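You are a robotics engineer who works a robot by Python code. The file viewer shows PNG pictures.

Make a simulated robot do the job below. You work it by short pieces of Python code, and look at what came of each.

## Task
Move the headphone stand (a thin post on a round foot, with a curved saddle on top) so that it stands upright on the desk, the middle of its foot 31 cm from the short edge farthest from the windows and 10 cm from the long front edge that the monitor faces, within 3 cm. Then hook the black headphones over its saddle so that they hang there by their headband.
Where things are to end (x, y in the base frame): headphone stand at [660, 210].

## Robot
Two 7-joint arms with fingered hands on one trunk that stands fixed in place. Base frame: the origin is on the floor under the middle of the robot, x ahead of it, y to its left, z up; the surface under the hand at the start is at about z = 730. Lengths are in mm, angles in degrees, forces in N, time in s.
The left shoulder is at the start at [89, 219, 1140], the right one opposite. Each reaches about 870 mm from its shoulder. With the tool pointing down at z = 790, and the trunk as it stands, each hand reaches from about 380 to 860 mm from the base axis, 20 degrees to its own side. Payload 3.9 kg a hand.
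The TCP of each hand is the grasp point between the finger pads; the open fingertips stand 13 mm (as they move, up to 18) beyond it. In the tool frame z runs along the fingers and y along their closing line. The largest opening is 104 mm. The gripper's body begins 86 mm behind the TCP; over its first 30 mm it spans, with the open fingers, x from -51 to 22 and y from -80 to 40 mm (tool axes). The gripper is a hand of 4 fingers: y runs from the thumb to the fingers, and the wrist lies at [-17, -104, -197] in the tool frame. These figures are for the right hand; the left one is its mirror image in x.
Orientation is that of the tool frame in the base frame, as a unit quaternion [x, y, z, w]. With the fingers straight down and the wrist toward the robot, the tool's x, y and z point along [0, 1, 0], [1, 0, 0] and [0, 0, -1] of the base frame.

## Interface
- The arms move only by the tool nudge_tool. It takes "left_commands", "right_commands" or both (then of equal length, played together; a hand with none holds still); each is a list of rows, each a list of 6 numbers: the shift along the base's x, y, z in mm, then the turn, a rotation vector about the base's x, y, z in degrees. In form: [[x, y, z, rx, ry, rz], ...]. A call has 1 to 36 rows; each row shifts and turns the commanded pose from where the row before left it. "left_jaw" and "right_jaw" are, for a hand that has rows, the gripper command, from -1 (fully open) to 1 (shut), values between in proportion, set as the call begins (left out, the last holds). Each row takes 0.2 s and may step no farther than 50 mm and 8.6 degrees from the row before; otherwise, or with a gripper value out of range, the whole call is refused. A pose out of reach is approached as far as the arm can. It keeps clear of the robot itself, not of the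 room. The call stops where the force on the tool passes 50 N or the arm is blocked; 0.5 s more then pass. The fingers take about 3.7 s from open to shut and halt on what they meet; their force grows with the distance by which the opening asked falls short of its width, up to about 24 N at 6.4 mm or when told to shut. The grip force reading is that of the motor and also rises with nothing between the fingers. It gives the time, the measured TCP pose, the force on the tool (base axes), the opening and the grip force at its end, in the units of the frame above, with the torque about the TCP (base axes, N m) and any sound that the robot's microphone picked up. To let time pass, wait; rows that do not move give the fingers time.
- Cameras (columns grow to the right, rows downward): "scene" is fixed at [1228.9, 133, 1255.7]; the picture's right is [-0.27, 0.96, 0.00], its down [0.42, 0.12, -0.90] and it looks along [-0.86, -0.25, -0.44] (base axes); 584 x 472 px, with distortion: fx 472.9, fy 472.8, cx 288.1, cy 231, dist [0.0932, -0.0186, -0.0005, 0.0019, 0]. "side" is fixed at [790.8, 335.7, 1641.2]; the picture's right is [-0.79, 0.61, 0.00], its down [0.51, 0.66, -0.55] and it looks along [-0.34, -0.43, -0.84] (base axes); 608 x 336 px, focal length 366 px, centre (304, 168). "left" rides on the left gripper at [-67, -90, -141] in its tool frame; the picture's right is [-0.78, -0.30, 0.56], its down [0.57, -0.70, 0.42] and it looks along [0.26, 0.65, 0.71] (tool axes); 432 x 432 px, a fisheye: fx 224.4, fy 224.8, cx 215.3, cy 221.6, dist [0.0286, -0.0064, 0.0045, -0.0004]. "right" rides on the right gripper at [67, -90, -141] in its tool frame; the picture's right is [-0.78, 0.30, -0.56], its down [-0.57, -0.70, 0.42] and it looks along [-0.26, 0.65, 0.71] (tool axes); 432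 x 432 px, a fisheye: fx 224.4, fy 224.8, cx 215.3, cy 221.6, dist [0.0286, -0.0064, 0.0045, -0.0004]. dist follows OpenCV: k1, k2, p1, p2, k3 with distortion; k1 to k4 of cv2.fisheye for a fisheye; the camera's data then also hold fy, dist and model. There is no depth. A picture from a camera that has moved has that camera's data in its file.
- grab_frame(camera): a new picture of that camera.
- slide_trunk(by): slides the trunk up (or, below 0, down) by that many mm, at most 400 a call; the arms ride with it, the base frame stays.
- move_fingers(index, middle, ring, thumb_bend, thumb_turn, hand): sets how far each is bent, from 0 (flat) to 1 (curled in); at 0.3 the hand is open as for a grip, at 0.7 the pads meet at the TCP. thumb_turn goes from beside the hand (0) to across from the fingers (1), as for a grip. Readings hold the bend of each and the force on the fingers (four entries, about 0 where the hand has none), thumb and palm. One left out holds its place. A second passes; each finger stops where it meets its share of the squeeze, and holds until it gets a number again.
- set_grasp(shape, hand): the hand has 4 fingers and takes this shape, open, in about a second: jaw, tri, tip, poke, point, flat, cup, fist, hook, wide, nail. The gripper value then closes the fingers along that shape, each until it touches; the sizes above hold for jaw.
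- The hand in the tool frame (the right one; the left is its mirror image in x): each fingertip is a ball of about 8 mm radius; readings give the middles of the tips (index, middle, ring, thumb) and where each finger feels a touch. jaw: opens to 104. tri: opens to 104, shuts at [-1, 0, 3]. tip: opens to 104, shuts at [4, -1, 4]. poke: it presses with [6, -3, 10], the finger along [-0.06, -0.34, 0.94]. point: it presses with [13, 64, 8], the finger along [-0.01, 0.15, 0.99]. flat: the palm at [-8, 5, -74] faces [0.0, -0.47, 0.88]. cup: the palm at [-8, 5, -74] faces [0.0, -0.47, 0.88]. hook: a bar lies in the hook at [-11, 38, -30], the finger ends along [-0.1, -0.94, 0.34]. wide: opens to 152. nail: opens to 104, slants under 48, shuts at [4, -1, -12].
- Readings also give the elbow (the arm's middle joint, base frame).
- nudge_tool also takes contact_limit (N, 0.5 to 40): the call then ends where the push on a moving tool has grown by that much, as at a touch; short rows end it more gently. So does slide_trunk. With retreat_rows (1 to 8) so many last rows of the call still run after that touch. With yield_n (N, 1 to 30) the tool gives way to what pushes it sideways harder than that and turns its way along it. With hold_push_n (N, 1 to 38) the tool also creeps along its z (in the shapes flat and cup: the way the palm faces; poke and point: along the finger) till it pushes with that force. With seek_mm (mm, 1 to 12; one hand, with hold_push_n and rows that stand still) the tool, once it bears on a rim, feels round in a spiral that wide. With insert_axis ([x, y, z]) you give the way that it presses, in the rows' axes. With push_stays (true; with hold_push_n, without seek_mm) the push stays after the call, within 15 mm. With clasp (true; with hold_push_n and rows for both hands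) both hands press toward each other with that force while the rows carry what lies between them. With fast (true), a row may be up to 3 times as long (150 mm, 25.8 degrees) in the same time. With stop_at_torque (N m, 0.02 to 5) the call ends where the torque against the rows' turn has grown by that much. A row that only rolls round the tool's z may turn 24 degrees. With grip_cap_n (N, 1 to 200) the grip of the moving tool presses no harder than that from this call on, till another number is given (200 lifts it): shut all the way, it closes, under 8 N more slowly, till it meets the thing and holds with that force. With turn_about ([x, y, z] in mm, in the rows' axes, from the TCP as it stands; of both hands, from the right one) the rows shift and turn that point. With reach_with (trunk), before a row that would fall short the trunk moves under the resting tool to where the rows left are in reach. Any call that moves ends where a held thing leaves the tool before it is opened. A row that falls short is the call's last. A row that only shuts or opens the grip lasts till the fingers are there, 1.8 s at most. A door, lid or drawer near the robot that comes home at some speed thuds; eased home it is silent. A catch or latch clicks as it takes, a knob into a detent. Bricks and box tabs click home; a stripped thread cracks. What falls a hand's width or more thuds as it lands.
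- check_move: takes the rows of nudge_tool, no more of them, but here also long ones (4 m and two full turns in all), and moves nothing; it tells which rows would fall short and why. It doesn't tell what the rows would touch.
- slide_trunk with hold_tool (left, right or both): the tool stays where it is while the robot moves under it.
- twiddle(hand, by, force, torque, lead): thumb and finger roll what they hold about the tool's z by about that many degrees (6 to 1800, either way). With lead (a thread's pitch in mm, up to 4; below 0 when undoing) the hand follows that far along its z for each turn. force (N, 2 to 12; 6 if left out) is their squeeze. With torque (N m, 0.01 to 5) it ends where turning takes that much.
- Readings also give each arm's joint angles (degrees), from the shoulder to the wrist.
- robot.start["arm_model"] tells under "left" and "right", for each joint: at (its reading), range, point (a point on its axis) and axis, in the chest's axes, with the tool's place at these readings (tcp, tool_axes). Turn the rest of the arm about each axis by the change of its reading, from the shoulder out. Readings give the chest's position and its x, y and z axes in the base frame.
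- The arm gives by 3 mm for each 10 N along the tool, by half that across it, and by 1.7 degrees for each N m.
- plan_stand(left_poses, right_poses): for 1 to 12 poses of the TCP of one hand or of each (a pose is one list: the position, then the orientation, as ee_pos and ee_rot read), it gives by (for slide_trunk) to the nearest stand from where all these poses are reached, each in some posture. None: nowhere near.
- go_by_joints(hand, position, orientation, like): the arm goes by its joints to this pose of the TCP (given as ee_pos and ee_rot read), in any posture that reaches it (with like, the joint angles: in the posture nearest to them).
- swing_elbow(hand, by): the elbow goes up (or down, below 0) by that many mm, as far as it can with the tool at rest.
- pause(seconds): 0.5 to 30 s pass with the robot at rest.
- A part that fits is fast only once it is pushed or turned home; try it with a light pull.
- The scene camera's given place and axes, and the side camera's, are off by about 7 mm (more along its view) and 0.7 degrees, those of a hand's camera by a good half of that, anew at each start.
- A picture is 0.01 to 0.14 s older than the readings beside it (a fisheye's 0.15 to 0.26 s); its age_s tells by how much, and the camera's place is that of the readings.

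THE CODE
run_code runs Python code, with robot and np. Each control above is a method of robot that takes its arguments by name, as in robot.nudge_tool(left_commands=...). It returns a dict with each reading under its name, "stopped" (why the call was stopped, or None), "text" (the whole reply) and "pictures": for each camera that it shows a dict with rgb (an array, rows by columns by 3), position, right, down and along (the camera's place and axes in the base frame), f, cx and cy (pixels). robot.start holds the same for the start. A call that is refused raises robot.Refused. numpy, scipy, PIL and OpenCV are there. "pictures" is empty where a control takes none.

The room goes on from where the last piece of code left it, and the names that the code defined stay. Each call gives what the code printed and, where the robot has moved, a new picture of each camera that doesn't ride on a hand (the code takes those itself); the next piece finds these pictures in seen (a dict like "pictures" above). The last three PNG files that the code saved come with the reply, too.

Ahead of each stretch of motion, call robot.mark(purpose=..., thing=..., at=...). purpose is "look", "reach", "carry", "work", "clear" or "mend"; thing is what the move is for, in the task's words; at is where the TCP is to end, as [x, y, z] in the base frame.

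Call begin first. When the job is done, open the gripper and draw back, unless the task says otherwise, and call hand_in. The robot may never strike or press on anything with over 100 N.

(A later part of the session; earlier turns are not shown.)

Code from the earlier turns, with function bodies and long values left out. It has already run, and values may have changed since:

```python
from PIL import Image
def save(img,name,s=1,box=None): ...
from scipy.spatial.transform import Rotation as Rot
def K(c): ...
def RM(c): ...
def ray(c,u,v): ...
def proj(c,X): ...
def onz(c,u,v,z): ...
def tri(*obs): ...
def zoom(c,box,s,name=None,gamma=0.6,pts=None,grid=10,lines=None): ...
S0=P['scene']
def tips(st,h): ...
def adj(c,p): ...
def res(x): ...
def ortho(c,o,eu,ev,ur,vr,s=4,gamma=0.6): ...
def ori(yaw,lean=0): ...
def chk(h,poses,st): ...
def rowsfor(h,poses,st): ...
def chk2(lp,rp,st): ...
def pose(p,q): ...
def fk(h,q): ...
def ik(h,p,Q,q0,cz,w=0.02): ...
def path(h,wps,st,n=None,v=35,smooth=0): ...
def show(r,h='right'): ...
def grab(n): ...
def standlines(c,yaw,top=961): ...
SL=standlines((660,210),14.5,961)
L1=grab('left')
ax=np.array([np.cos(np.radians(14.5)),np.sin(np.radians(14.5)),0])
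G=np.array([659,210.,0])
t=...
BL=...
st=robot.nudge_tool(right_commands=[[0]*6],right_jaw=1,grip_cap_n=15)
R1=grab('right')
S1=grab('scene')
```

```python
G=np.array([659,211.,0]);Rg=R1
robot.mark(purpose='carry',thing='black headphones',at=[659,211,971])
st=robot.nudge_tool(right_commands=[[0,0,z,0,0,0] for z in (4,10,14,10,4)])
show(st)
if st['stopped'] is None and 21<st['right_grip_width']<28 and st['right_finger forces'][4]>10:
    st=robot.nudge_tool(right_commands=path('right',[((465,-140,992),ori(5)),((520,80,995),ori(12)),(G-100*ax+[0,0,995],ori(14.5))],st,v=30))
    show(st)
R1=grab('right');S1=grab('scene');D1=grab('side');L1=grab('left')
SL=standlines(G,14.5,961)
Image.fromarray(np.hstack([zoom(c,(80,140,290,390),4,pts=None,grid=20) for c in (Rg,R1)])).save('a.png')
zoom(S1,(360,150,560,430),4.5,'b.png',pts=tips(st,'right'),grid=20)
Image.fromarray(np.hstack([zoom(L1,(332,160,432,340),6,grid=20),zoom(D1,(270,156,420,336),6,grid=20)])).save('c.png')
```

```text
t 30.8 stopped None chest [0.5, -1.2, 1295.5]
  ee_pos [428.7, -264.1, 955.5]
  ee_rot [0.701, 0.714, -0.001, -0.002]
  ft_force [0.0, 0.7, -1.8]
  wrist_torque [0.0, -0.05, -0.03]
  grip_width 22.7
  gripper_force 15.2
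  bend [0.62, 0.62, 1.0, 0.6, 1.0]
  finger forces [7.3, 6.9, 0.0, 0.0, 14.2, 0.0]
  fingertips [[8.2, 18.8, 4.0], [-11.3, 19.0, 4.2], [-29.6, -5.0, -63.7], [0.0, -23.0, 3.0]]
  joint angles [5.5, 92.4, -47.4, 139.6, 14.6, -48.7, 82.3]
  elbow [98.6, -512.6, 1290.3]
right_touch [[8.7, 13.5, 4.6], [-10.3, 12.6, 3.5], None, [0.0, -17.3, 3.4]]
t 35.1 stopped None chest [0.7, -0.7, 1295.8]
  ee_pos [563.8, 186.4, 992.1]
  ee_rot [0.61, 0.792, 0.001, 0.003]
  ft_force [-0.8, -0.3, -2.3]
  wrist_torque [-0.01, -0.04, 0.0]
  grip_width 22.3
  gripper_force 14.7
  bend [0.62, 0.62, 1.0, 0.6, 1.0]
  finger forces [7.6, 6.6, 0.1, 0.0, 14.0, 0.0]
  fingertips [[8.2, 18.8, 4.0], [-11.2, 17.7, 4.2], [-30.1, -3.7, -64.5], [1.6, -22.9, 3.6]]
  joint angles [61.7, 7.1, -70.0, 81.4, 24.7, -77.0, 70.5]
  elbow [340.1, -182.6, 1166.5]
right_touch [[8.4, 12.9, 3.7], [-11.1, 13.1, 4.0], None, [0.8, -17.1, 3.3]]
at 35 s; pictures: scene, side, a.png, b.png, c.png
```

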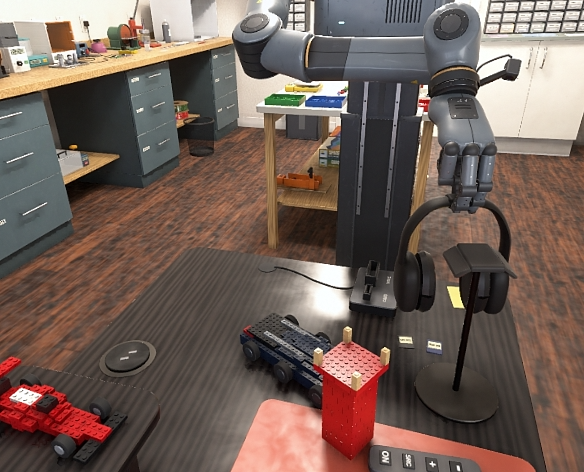

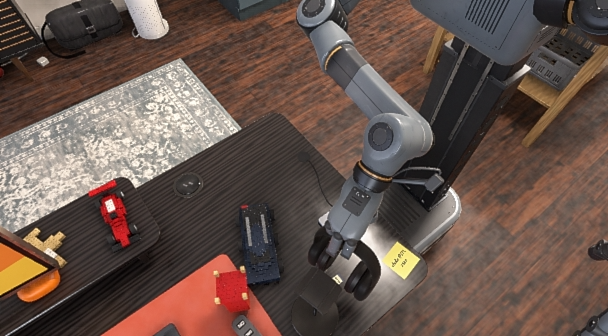

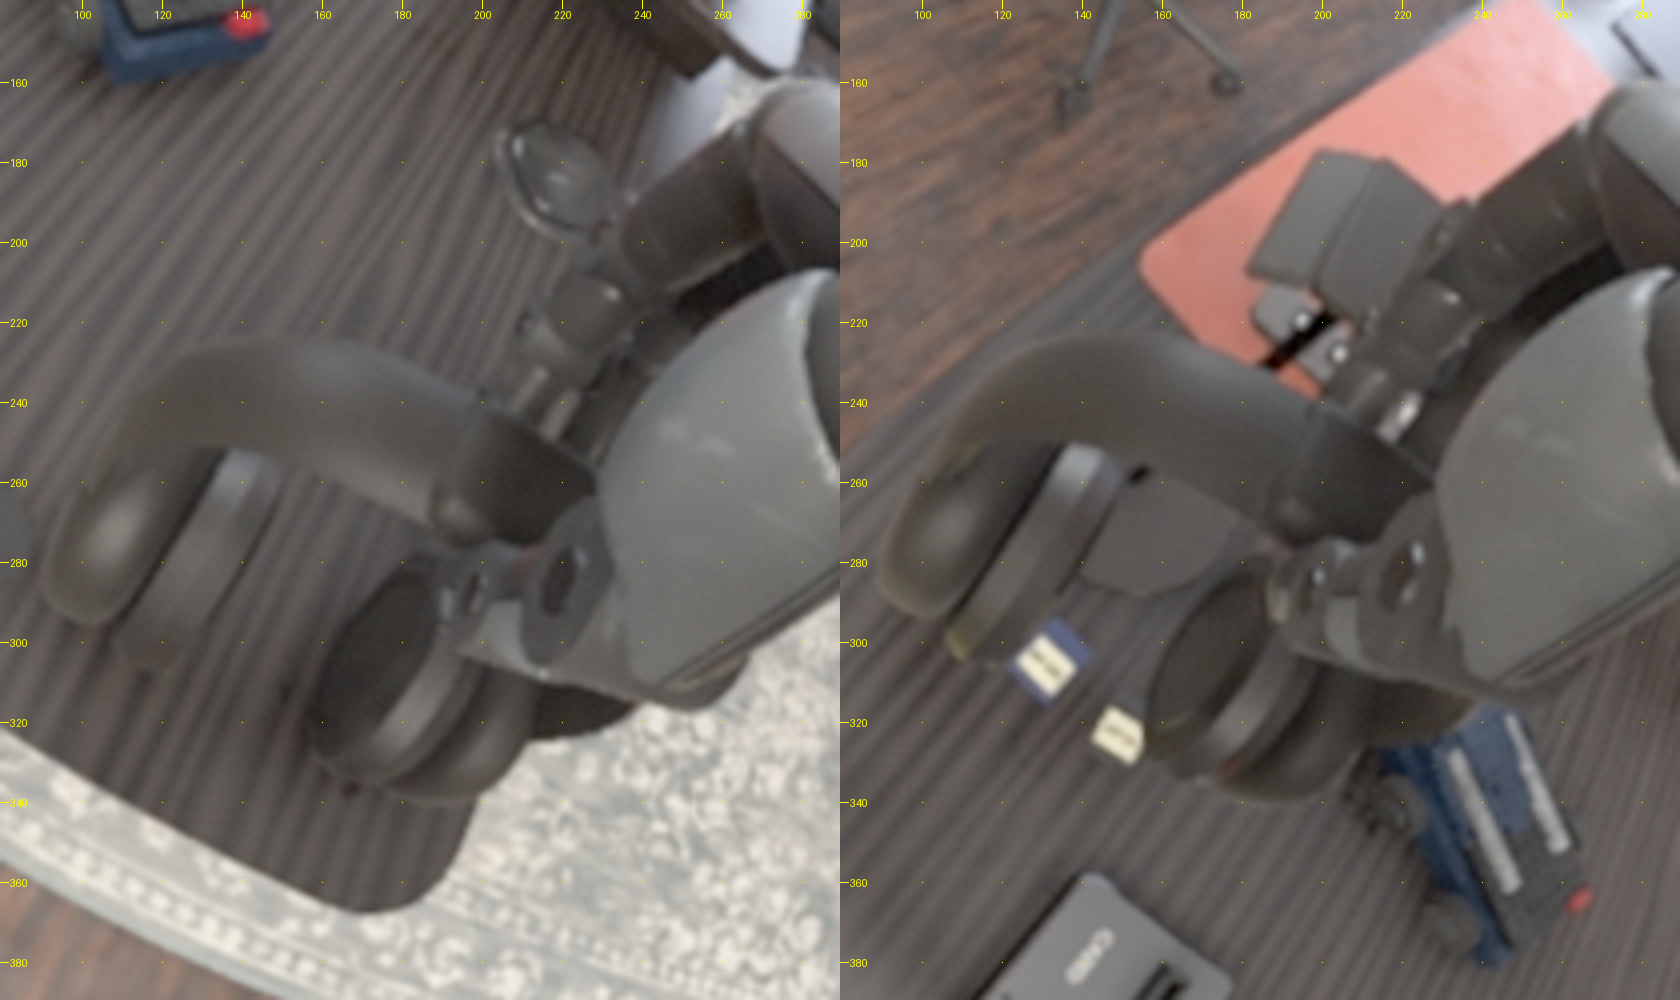

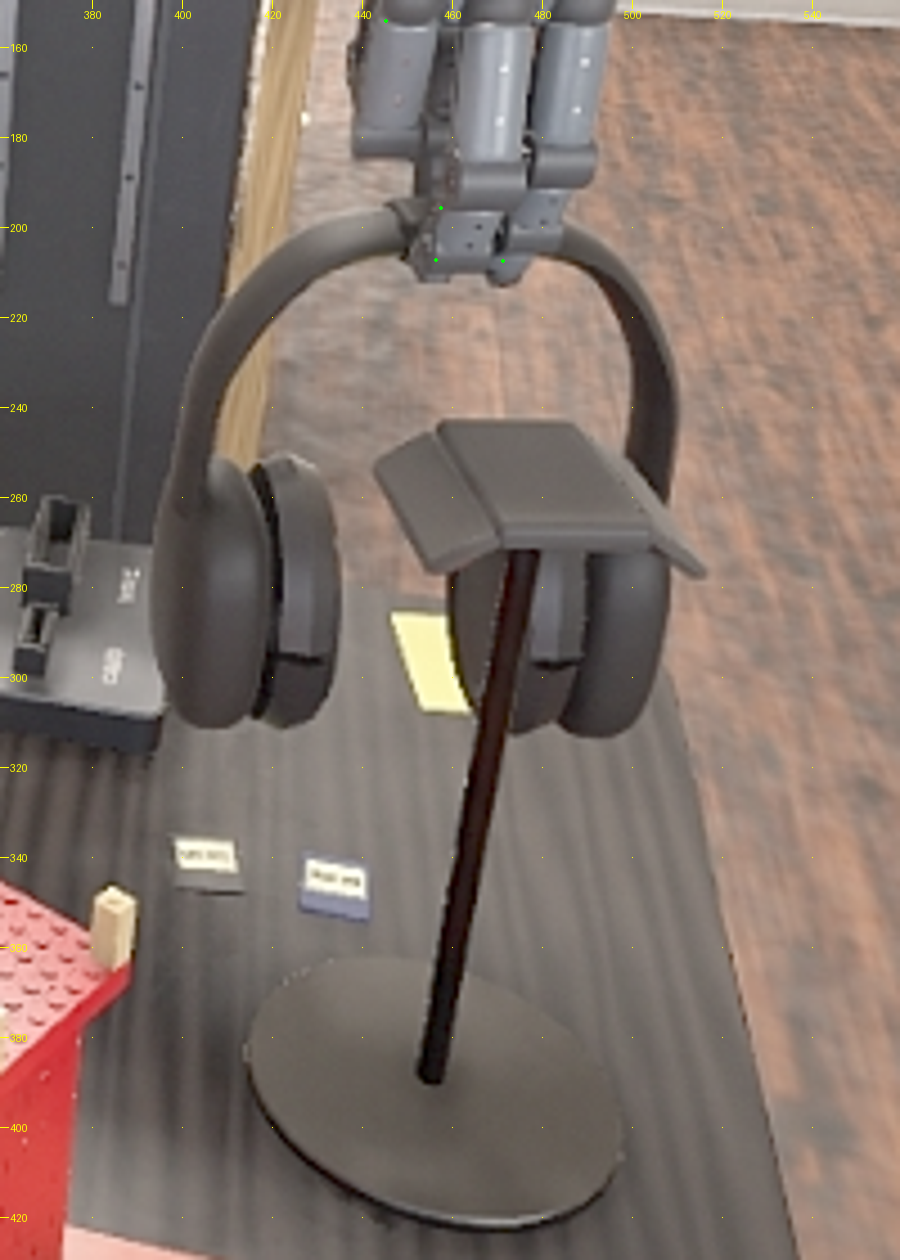

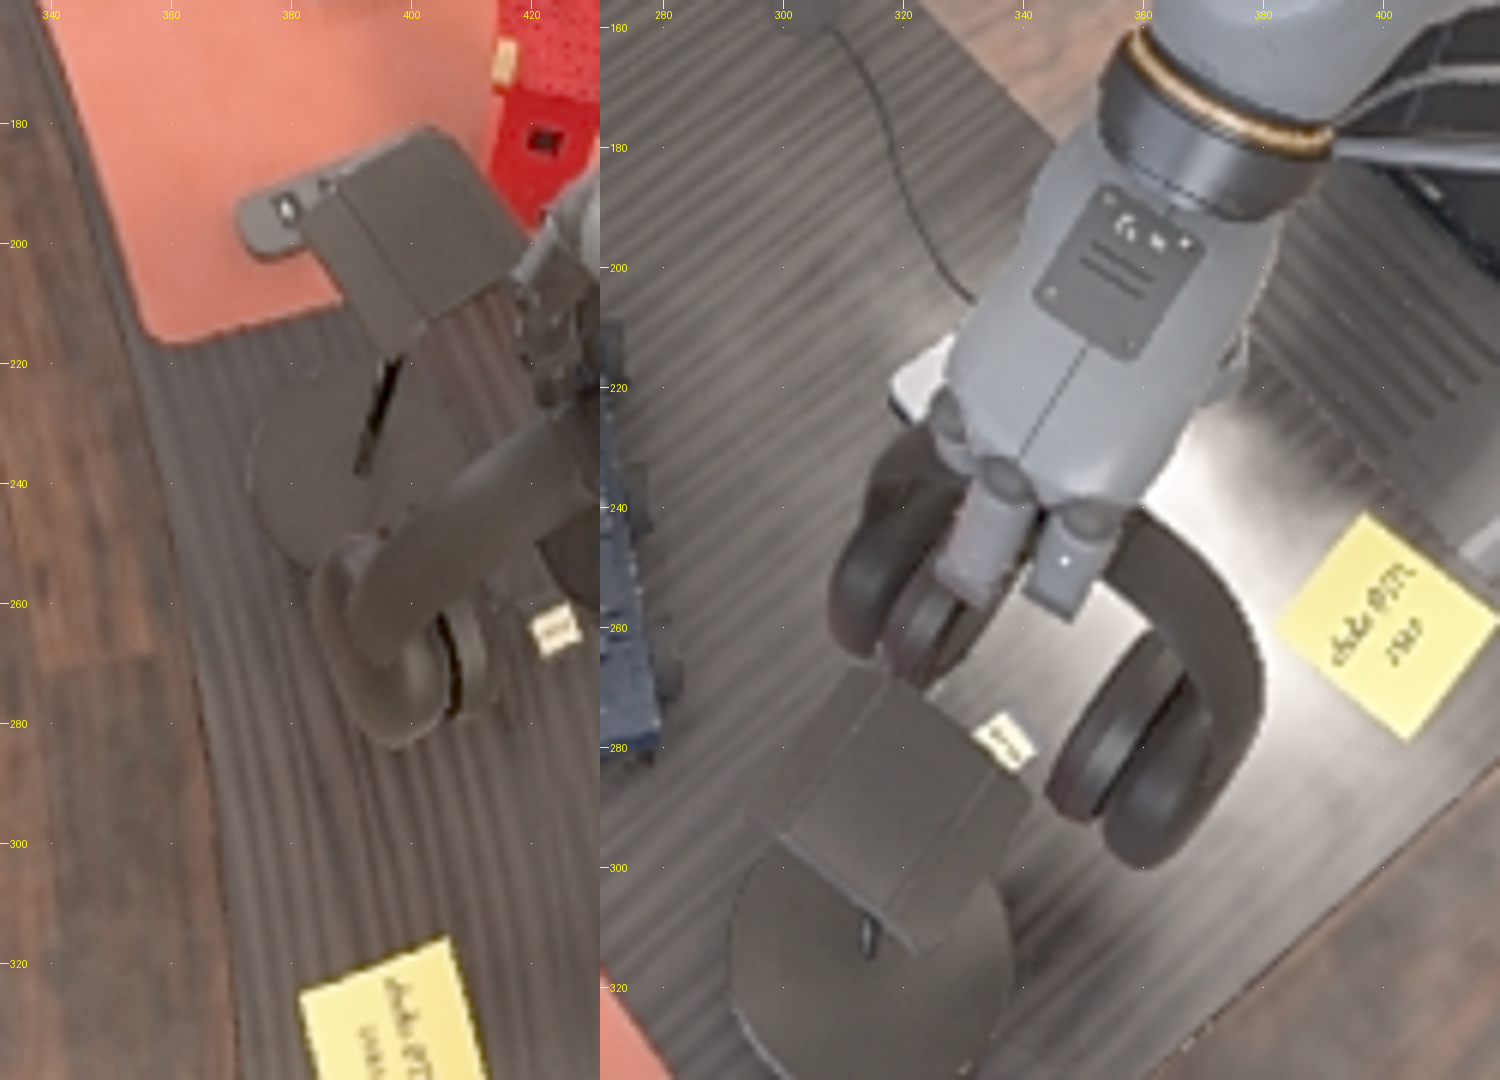

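```python
st=robot.nudge_tool(right_commands=path('right',[(G-35*ax+[0,0.5,991],ori(14.5)),(G+1*ax+[0,0.5,982],ori(14.5))],st,v=16))
show(st)
R1=grab('right');S1=grab('scene');D1=grab('side');L1=grab('left')
zoom(R1,(80,180,290,390),5,'a.png',lines=SL,grid=20)
zoom(S1,(380,170,570,430),4.5,'b.png',pts=tips(st,'right'),grid=20)
Image.fromarray(np.hstack([zoom(L1,(332,130,432,310),6,grid=20),zoom(D1,(250,156,400,336),6,grid=20)])).save('c.png')
```

```text
t 37.5 stopped None chest [1.5, 1.1, 1296.6]
  ee_pos [659.1, 212.1, 983.8]
  ee_rot [0.614, 0.789, -0.001, -0.001]
  ft_force [-0.3, -0.1, -2.9]
  wrist_torque [0.02, 0.02, -0.02]
  grip_width 22.3
  gripper_force 15.4
  bend [0.62, 0.62, 1.0, 0.6, 1.0]
  finger forces [7.6, 6.6, 0.0, 0.0, 14.1, 0.1]
  fingertips [[8.2, 18.8, 4.0], [-11.2, 17.7, 4.2], [-30.1, -3.7, -64.5], [1.6, -22.9, 3.6]]
  joint angles [76.9, -5.8, -75.8, 43.7, 42.5, -57.3, 62.2]
  elbow [338.2, -98.9, 1221.8]
right_touch [[7.8, 13.0, 4.2], [-11.5, 12.8, 4.3], None, [0.7, -17.1, 2.0]]
at 37 s; pictures: scene, side, a.png, b.png, c.png
```

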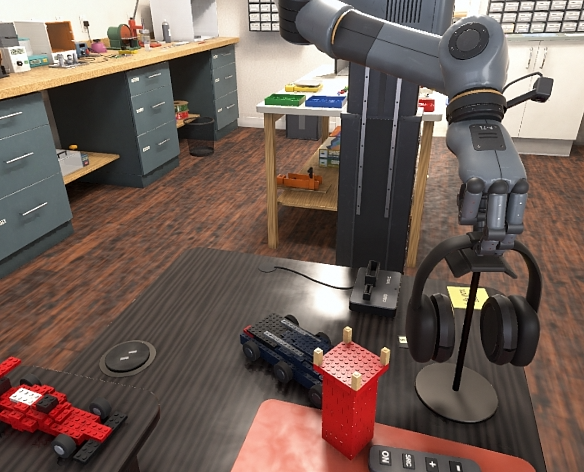

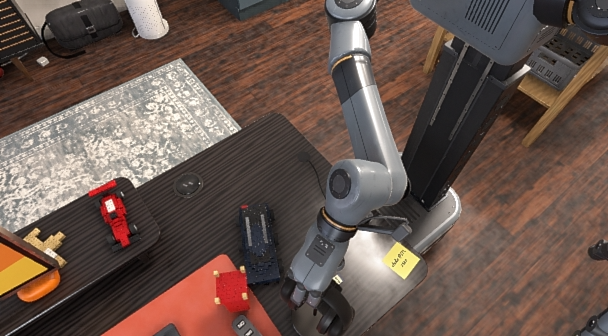

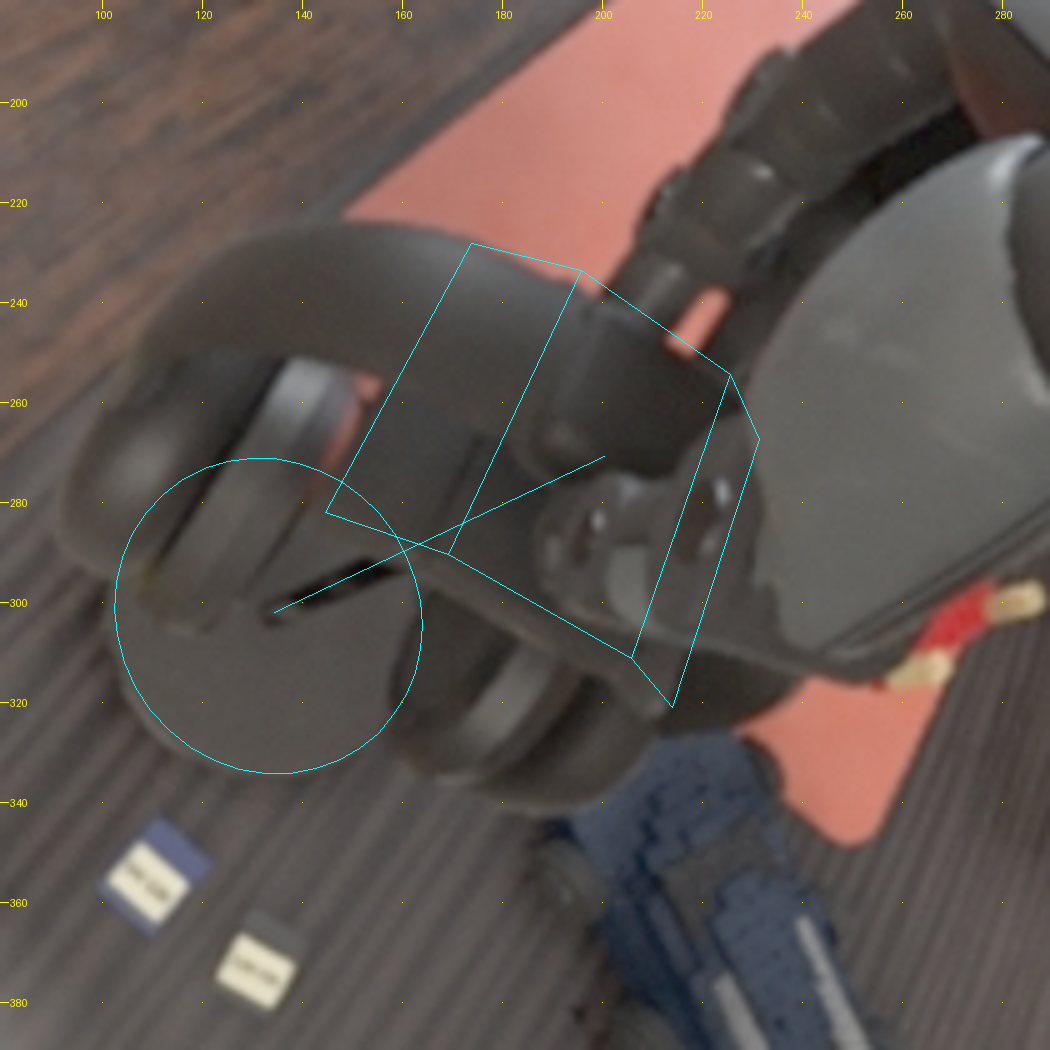

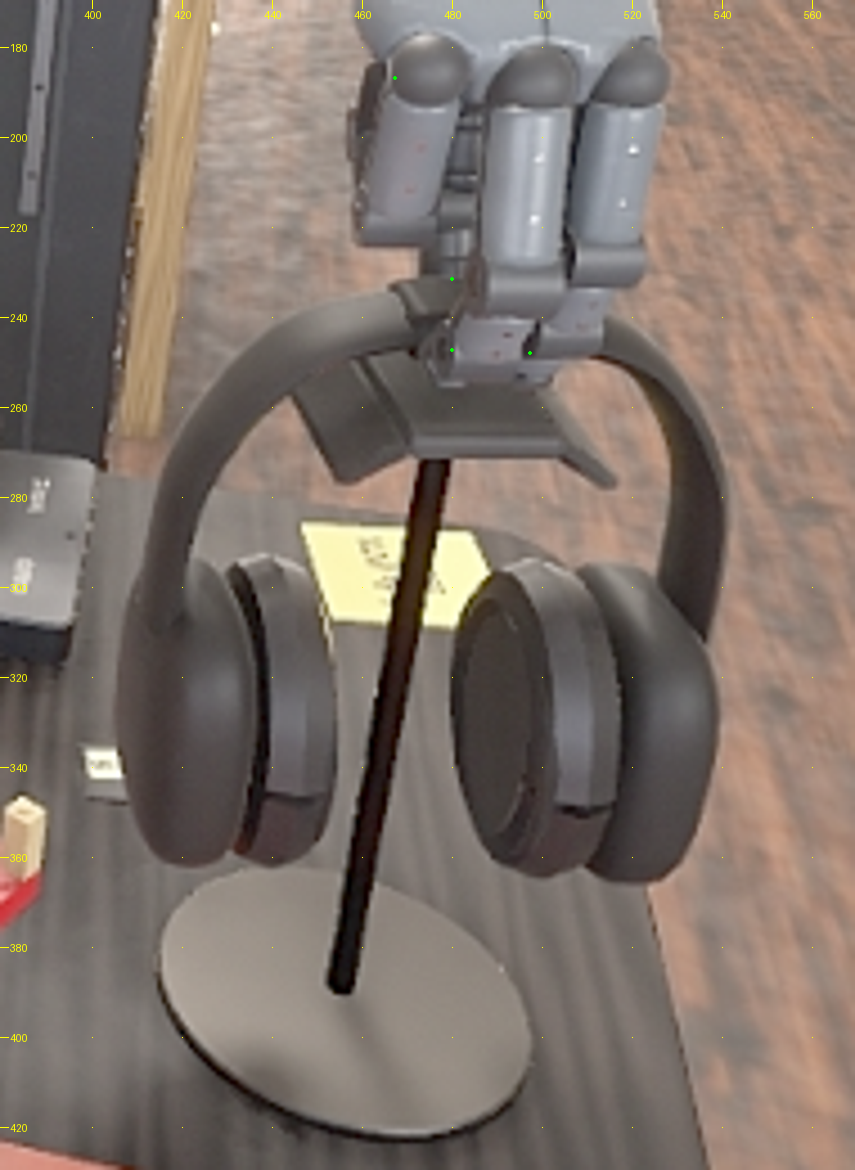

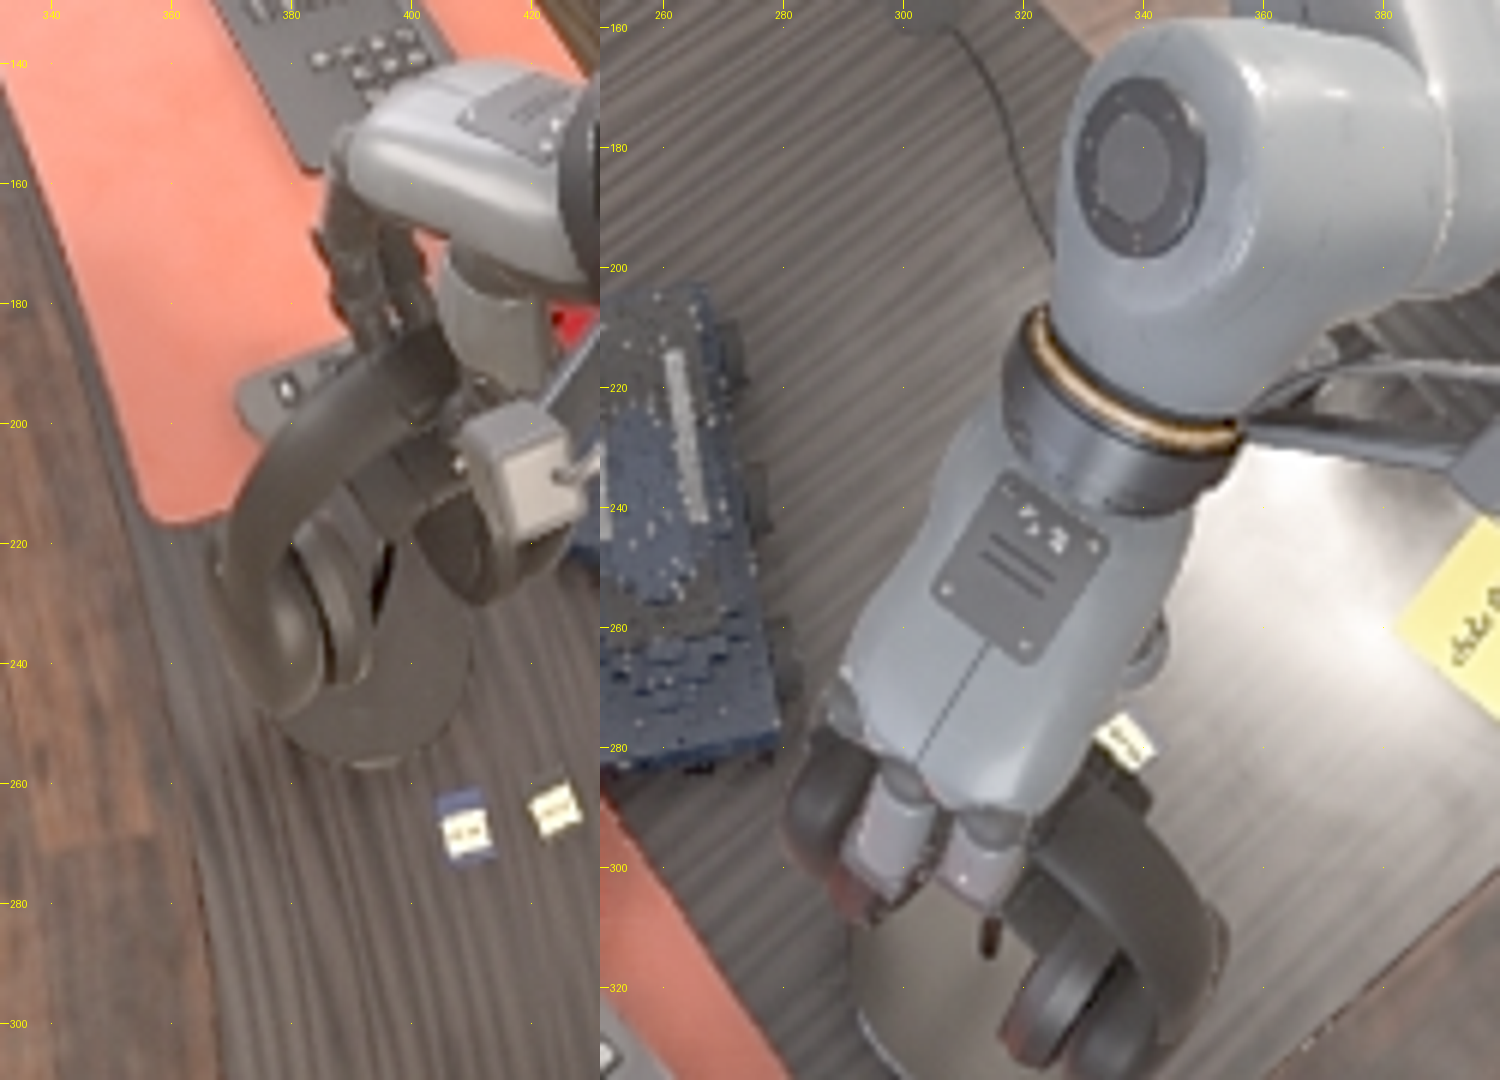

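```python
st=robot.nudge_tool(right_commands=[[0,-0.4,-4,0,0,0],[0,-0.4,-4,0,0,0]]+[[0,0,-1.5,0,0,0]]*8,contact_limit=3)
show(st)
R1=grab('right');S1=grab('scene')
zoom(R1,(80,180,290,390),4,'a.png',grid=20)
zoom(S1,(420,200,550,310),8,'b.png',pts=tips(st,'right'),grid=20)
```

```text
t 39.1 stopped stopped in row 6 (right hand): the force on the tool changed by as much as was asked; the commanded pose now lies on the row's line, as far along as the tool got chest [1.4, 0.9, 1296.2]
  ee_pos [659.0, 209.9, 972.9]
  ee_rot [0.614, 0.789, -0.001, -0.001]
  ft_force [-0.1, -0.1, -1.2]
  wrist_torque [-0.04, 0.0, 0.0]
  grip_width 21.8
  gripper_force 15.2
  bend [0.62, 0.62, 1.0, 0.6, 1.0]
  finger forces [7.2, 7.4, 0.0, 0.1, 15.3, 0.1]
  fingertips [[8.2, 18.8, 4.0], [-11.2, 17.7, 4.2], [-30.1, -3.7, -64.5], [-0.6, -21.9, 2.8]]
  joint angles [80.6, -4.9, -85.3, 43.5, 50.7, -53.4, 65.9]
  elbow [344.1, -98.6, 1234.3]
right_touch [[8.2, 13.4, 4.0], [-11.1, 12.8, 3.6], None, [0.6, -18.1, 3.5]]
at 39 s; pictures: scene, side, a.png, b.png
```

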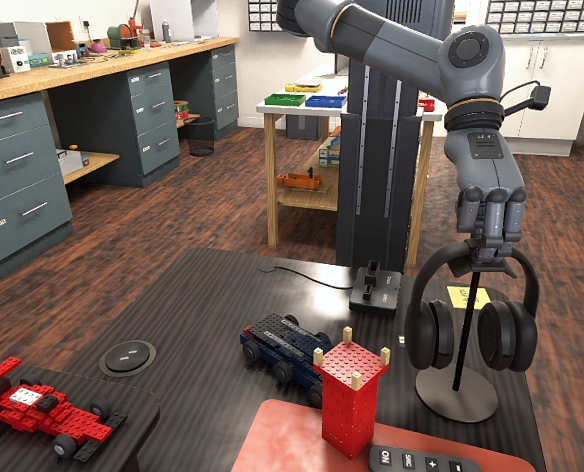

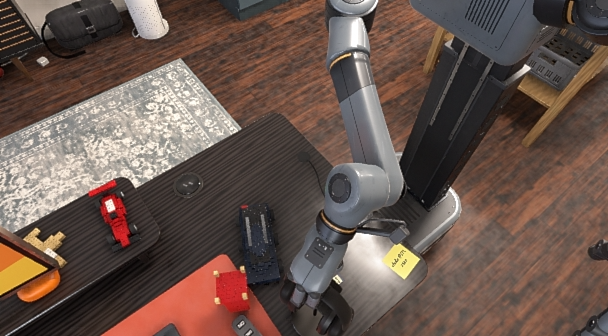

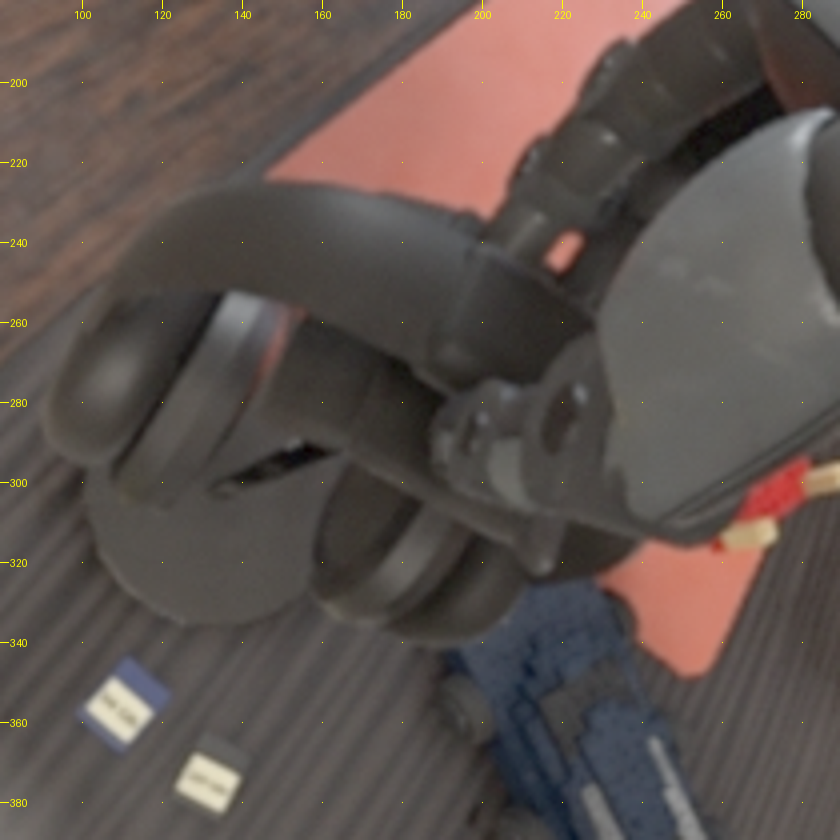

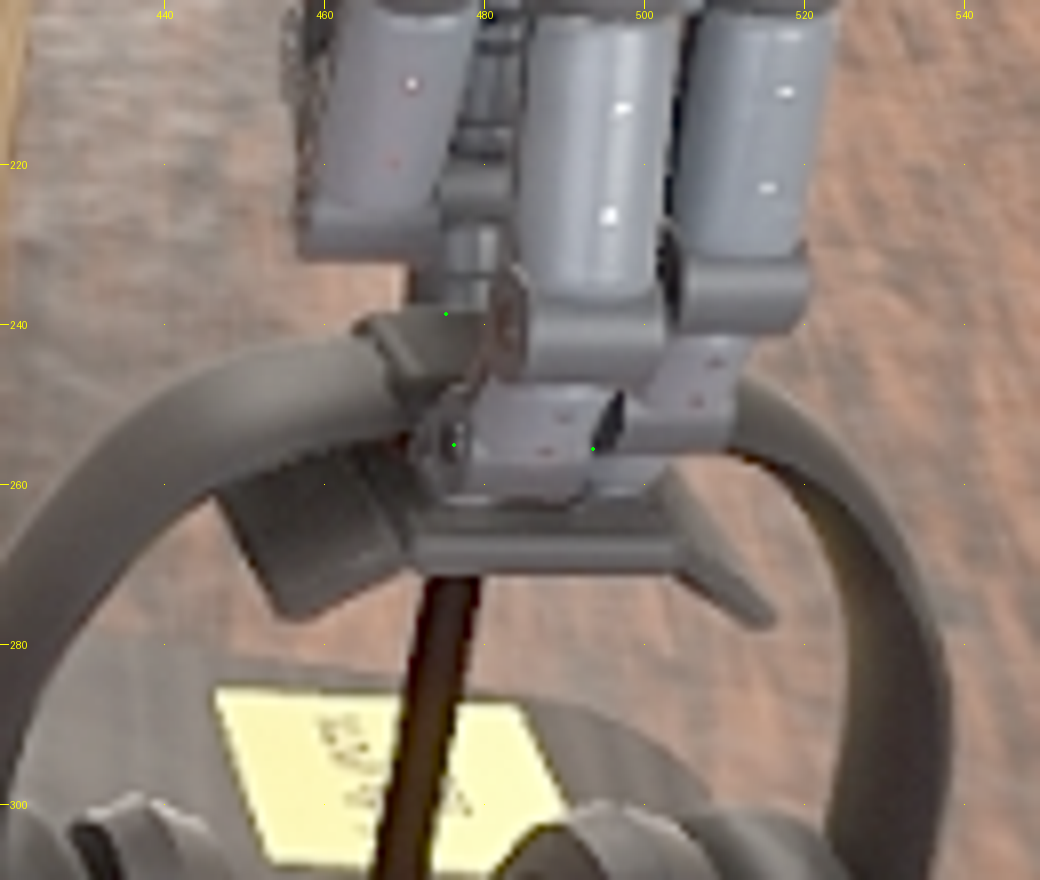

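```python
robot.mark(purpose='clear',thing='black headphones',at=[560,60,1090])
st=robot.nudge_tool(right_commands=[[0,0,0.4,0,0,0]]+[[0]*6]*4,right_jaw=0.0)
show(st)
R1=grab('right');S1=grab('scene')
zoom(R1,(80,180,290,390),4,'a.png',grid=20)
zoom(S1,(390,200,560,430),5,'b.png',pts=tips(st,'right'),grid=20)
```

```text
t 41.3 stopped None chest [1.1, 0.9, 1296.2]
  ee_pos [660.2, 210.0, 974.3]
  ee_rot [0.614, 0.789, -0.001, 0.0]
  ft_force [0.0, -0.5, -0.1]
  wrist_torque [0.01, 0.02, 0.0]
  grip_width 52.1
  gripper_force 0.0
  bend [0.5, 0.5, 0.95, 0.5, 1.0]
  finger forces [0.1, 0.0, 0.0, 0.1, 0.0, 0.1]
  fingertips [[9.6, 34.1, 4.2], [-11.0, 33.8, 3.7], [-29.7, -7.5, -54.3], [-0.1, -35.1, 3.1]]
  joint angles [80.6, -4.9, -85.3, 43.6, 50.6, -53.5, 66.0]
  elbow [344.1, -98.6, 1234.3]
at 41 s; pictures: scene, side, a.png, b.png
```

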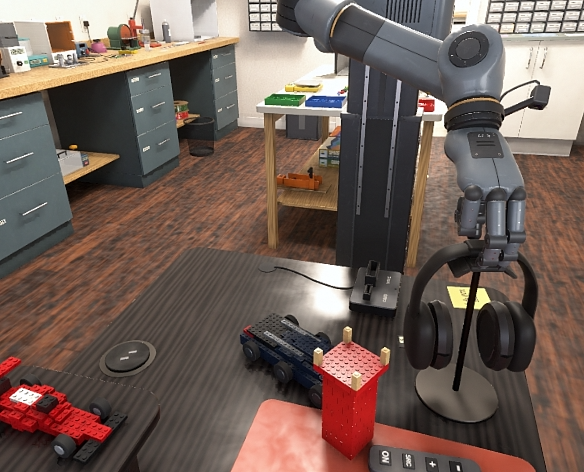

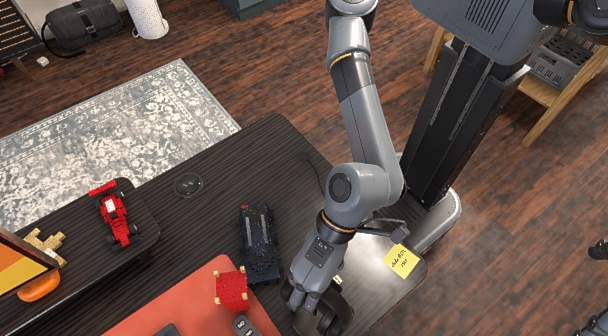

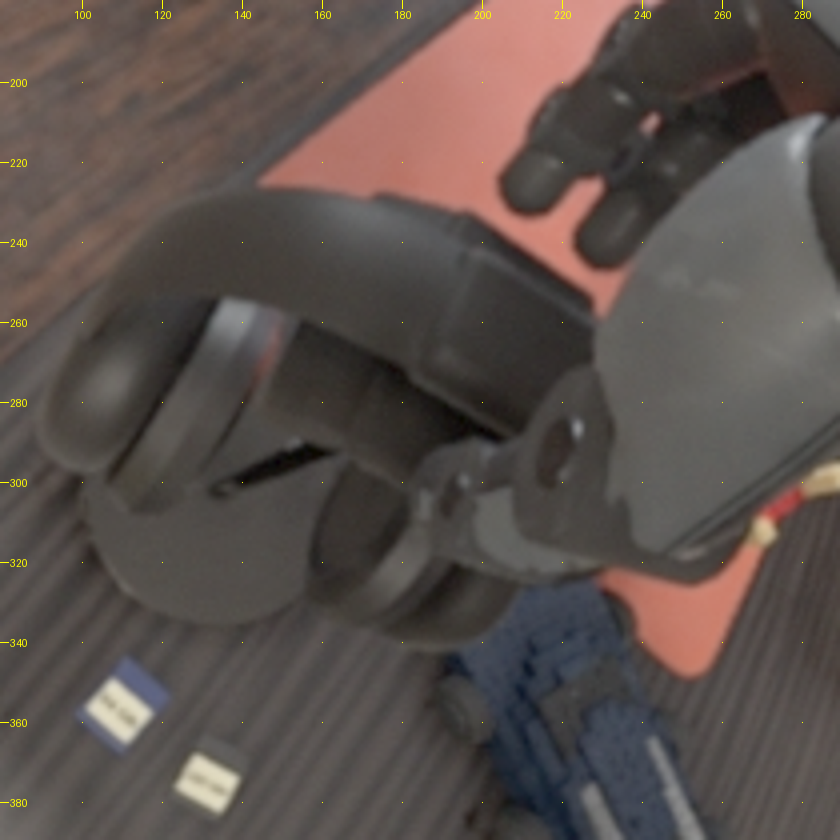

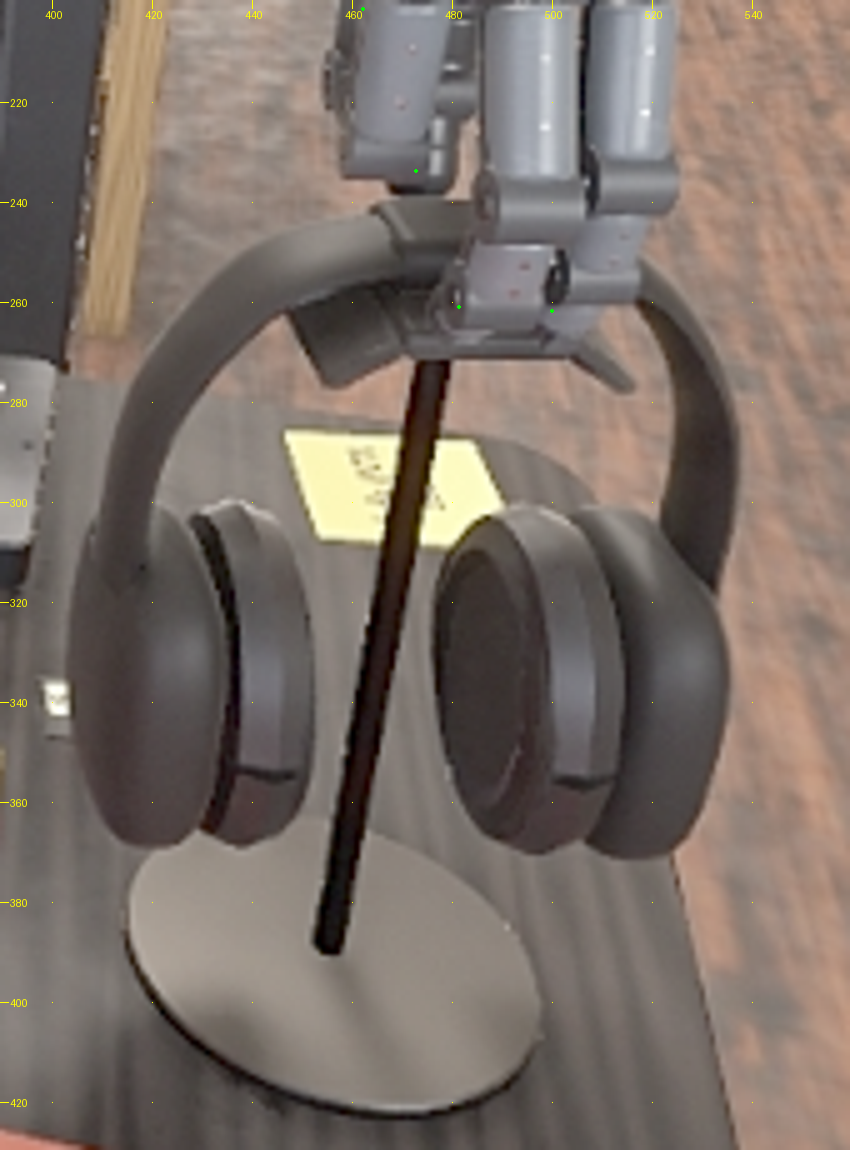

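```python
p=np.array(st['right_ee_pos'])
rr=path('right',[(p+[0,0,45],ori(14.5)),((625,160,1070),ori(13)),((560,60,1090),ori(10))],st,v=30)
print(robot.check_move(right_commands=rr)['text'])
st=robot.nudge_tool(right_commands=rr,right_jaw=-1)
show(st)
R1=grab('right');S1=grab('scene');D1=grab('side');L1=grab('left')
zoom(S1,(390,200,560,430),4,'a.png',pts=[[660,210,738]],grid=20)
Image.fromarray(np.hstack([zoom(L1,(332,160,432,290),6,grid=20),zoom(D1,(250,206,400,336),6,grid=20,pts=[[660,210,738]])])).save('b.png')
Image.fromarray((np.asarray(S0['rgb'])*.5+np.asarray(S1['rgb'])*.5).astype(np.uint8)).resize((1168,944)).save('c.png')
```

```text
every row is in reach
right fingertips at the last pose, as now bent (base frame): [[590.0, 76.0, 1085.0], [594.0, 56.0, 1085.0], [557.0, 30.0, 1143.0], [524.0, 54.0, 1086.0]]
t 44.1 stopped None chest [0.1, 0.7, 1295.6]
  ee_pos [558.1, 60.7, 1090.5]
  ee_rot [0.642, 0.767, 0.0, -0.001]
  ft_force [0.3, -0.1, 0.5]
  wrist_torque [0.02, -0.02, -0.04]
  grip_width 95.1
  gripper_force 0.2
  bend [0.31, 0.3, 0.95, 0.36, 0.98]
  finger forces [0.1, 0.0, 0.1, 0.0, 0.1, 0.0]
  fingertips [[12.0, 56.5, 2.9], [-11.3, 59.9, 4.0], [-29.7, -7.5, -54.3], [0.2, -59.4, 0.9]]
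  joint angles [79.2, 39.9, -78.4, 111.7, 47.2, -76.9, 84.0]
  elbow [365.0, -312.8, 1293.6]
at 45 s; pictures: scene, side, a.png, b.png, c.png
```

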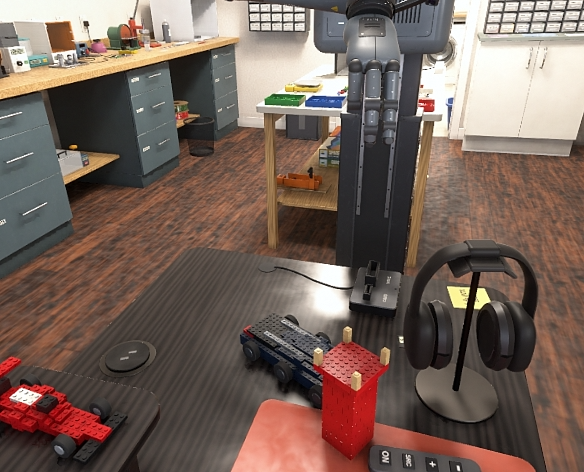

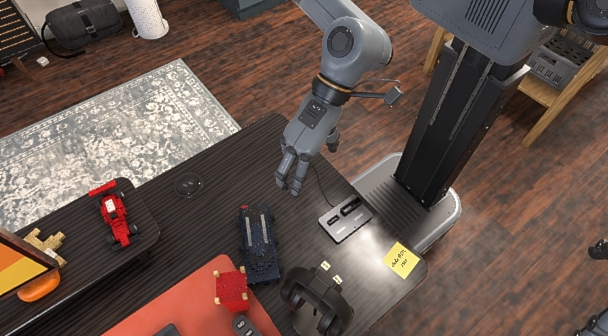

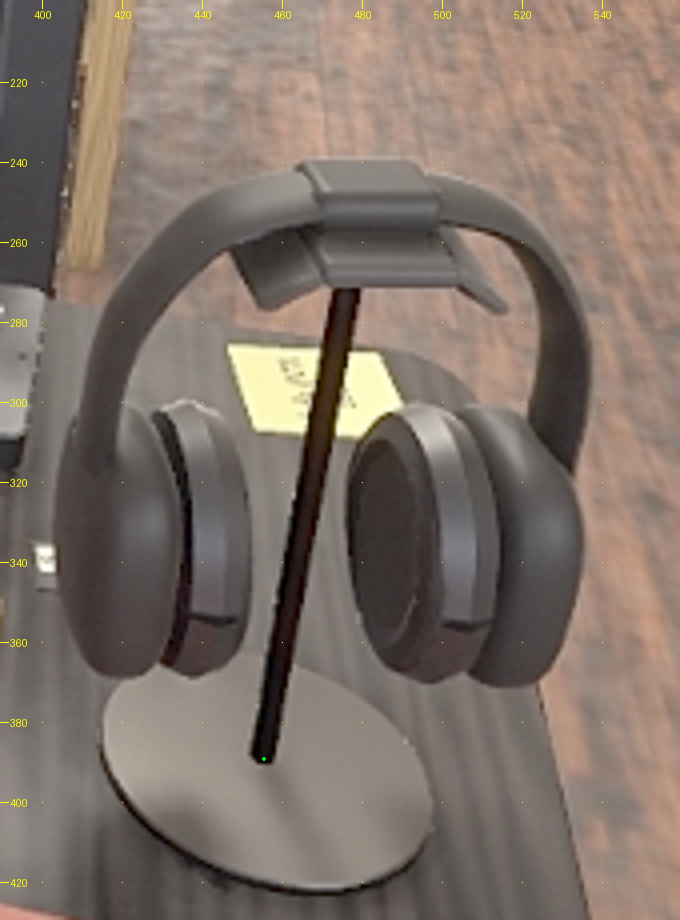

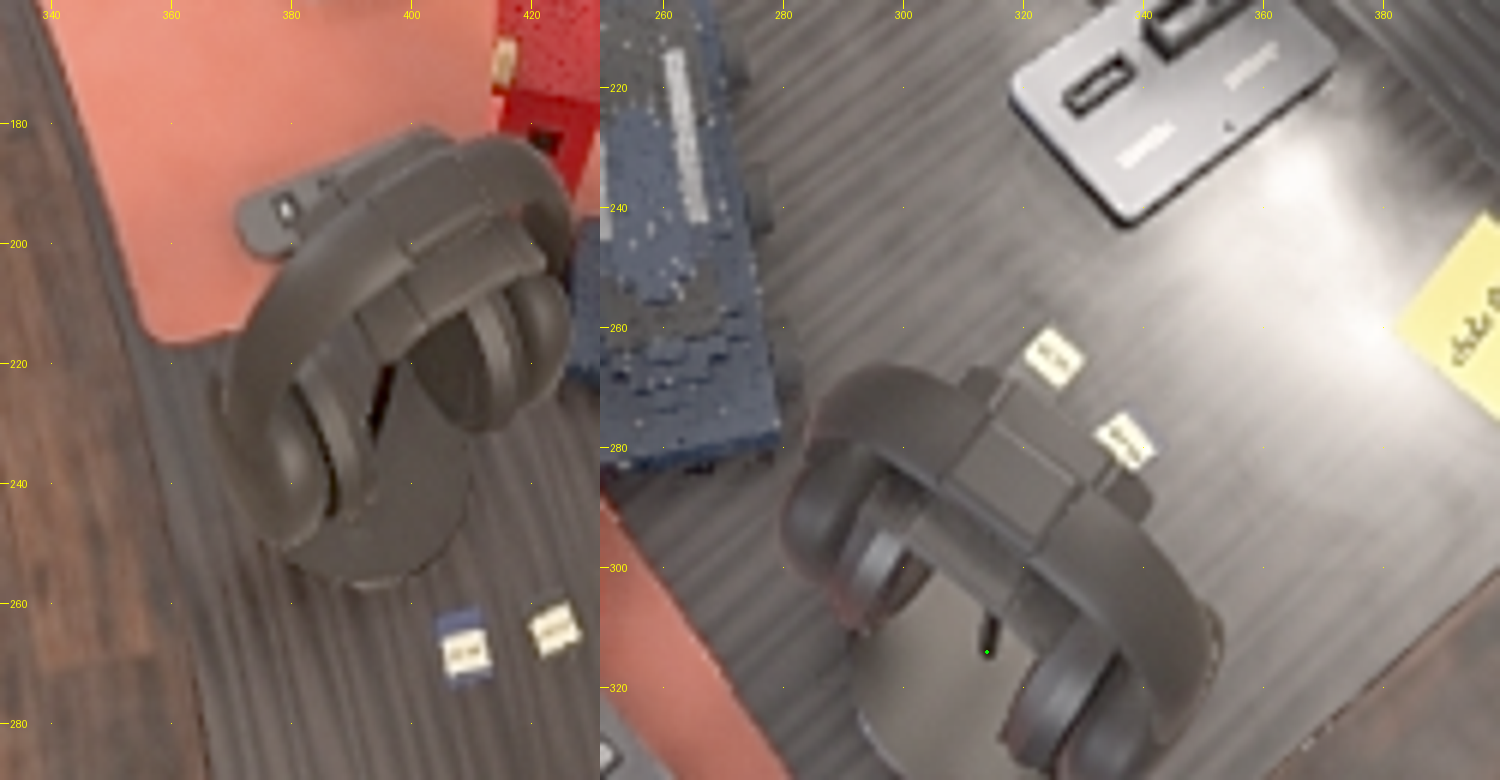

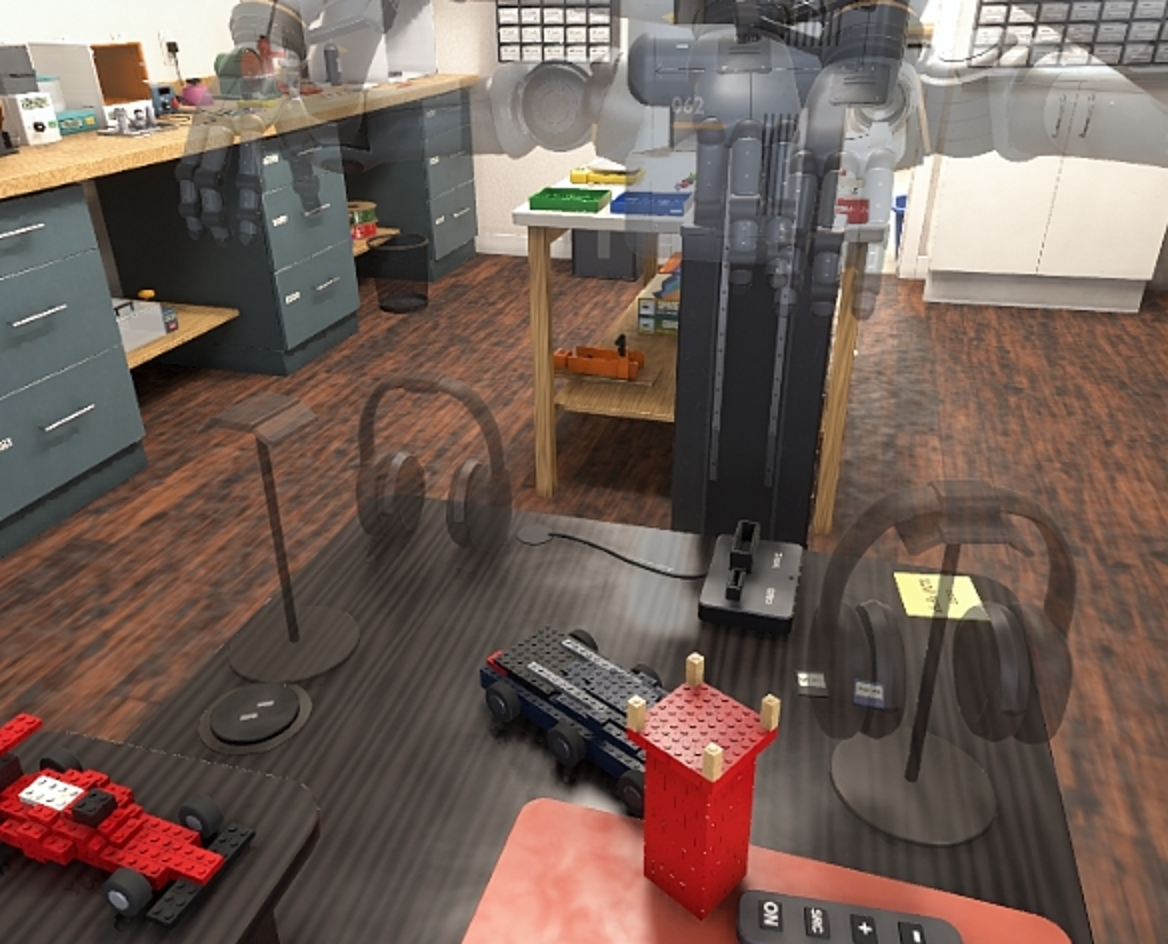

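Request:
hand_in()

```text
Handed in.
```

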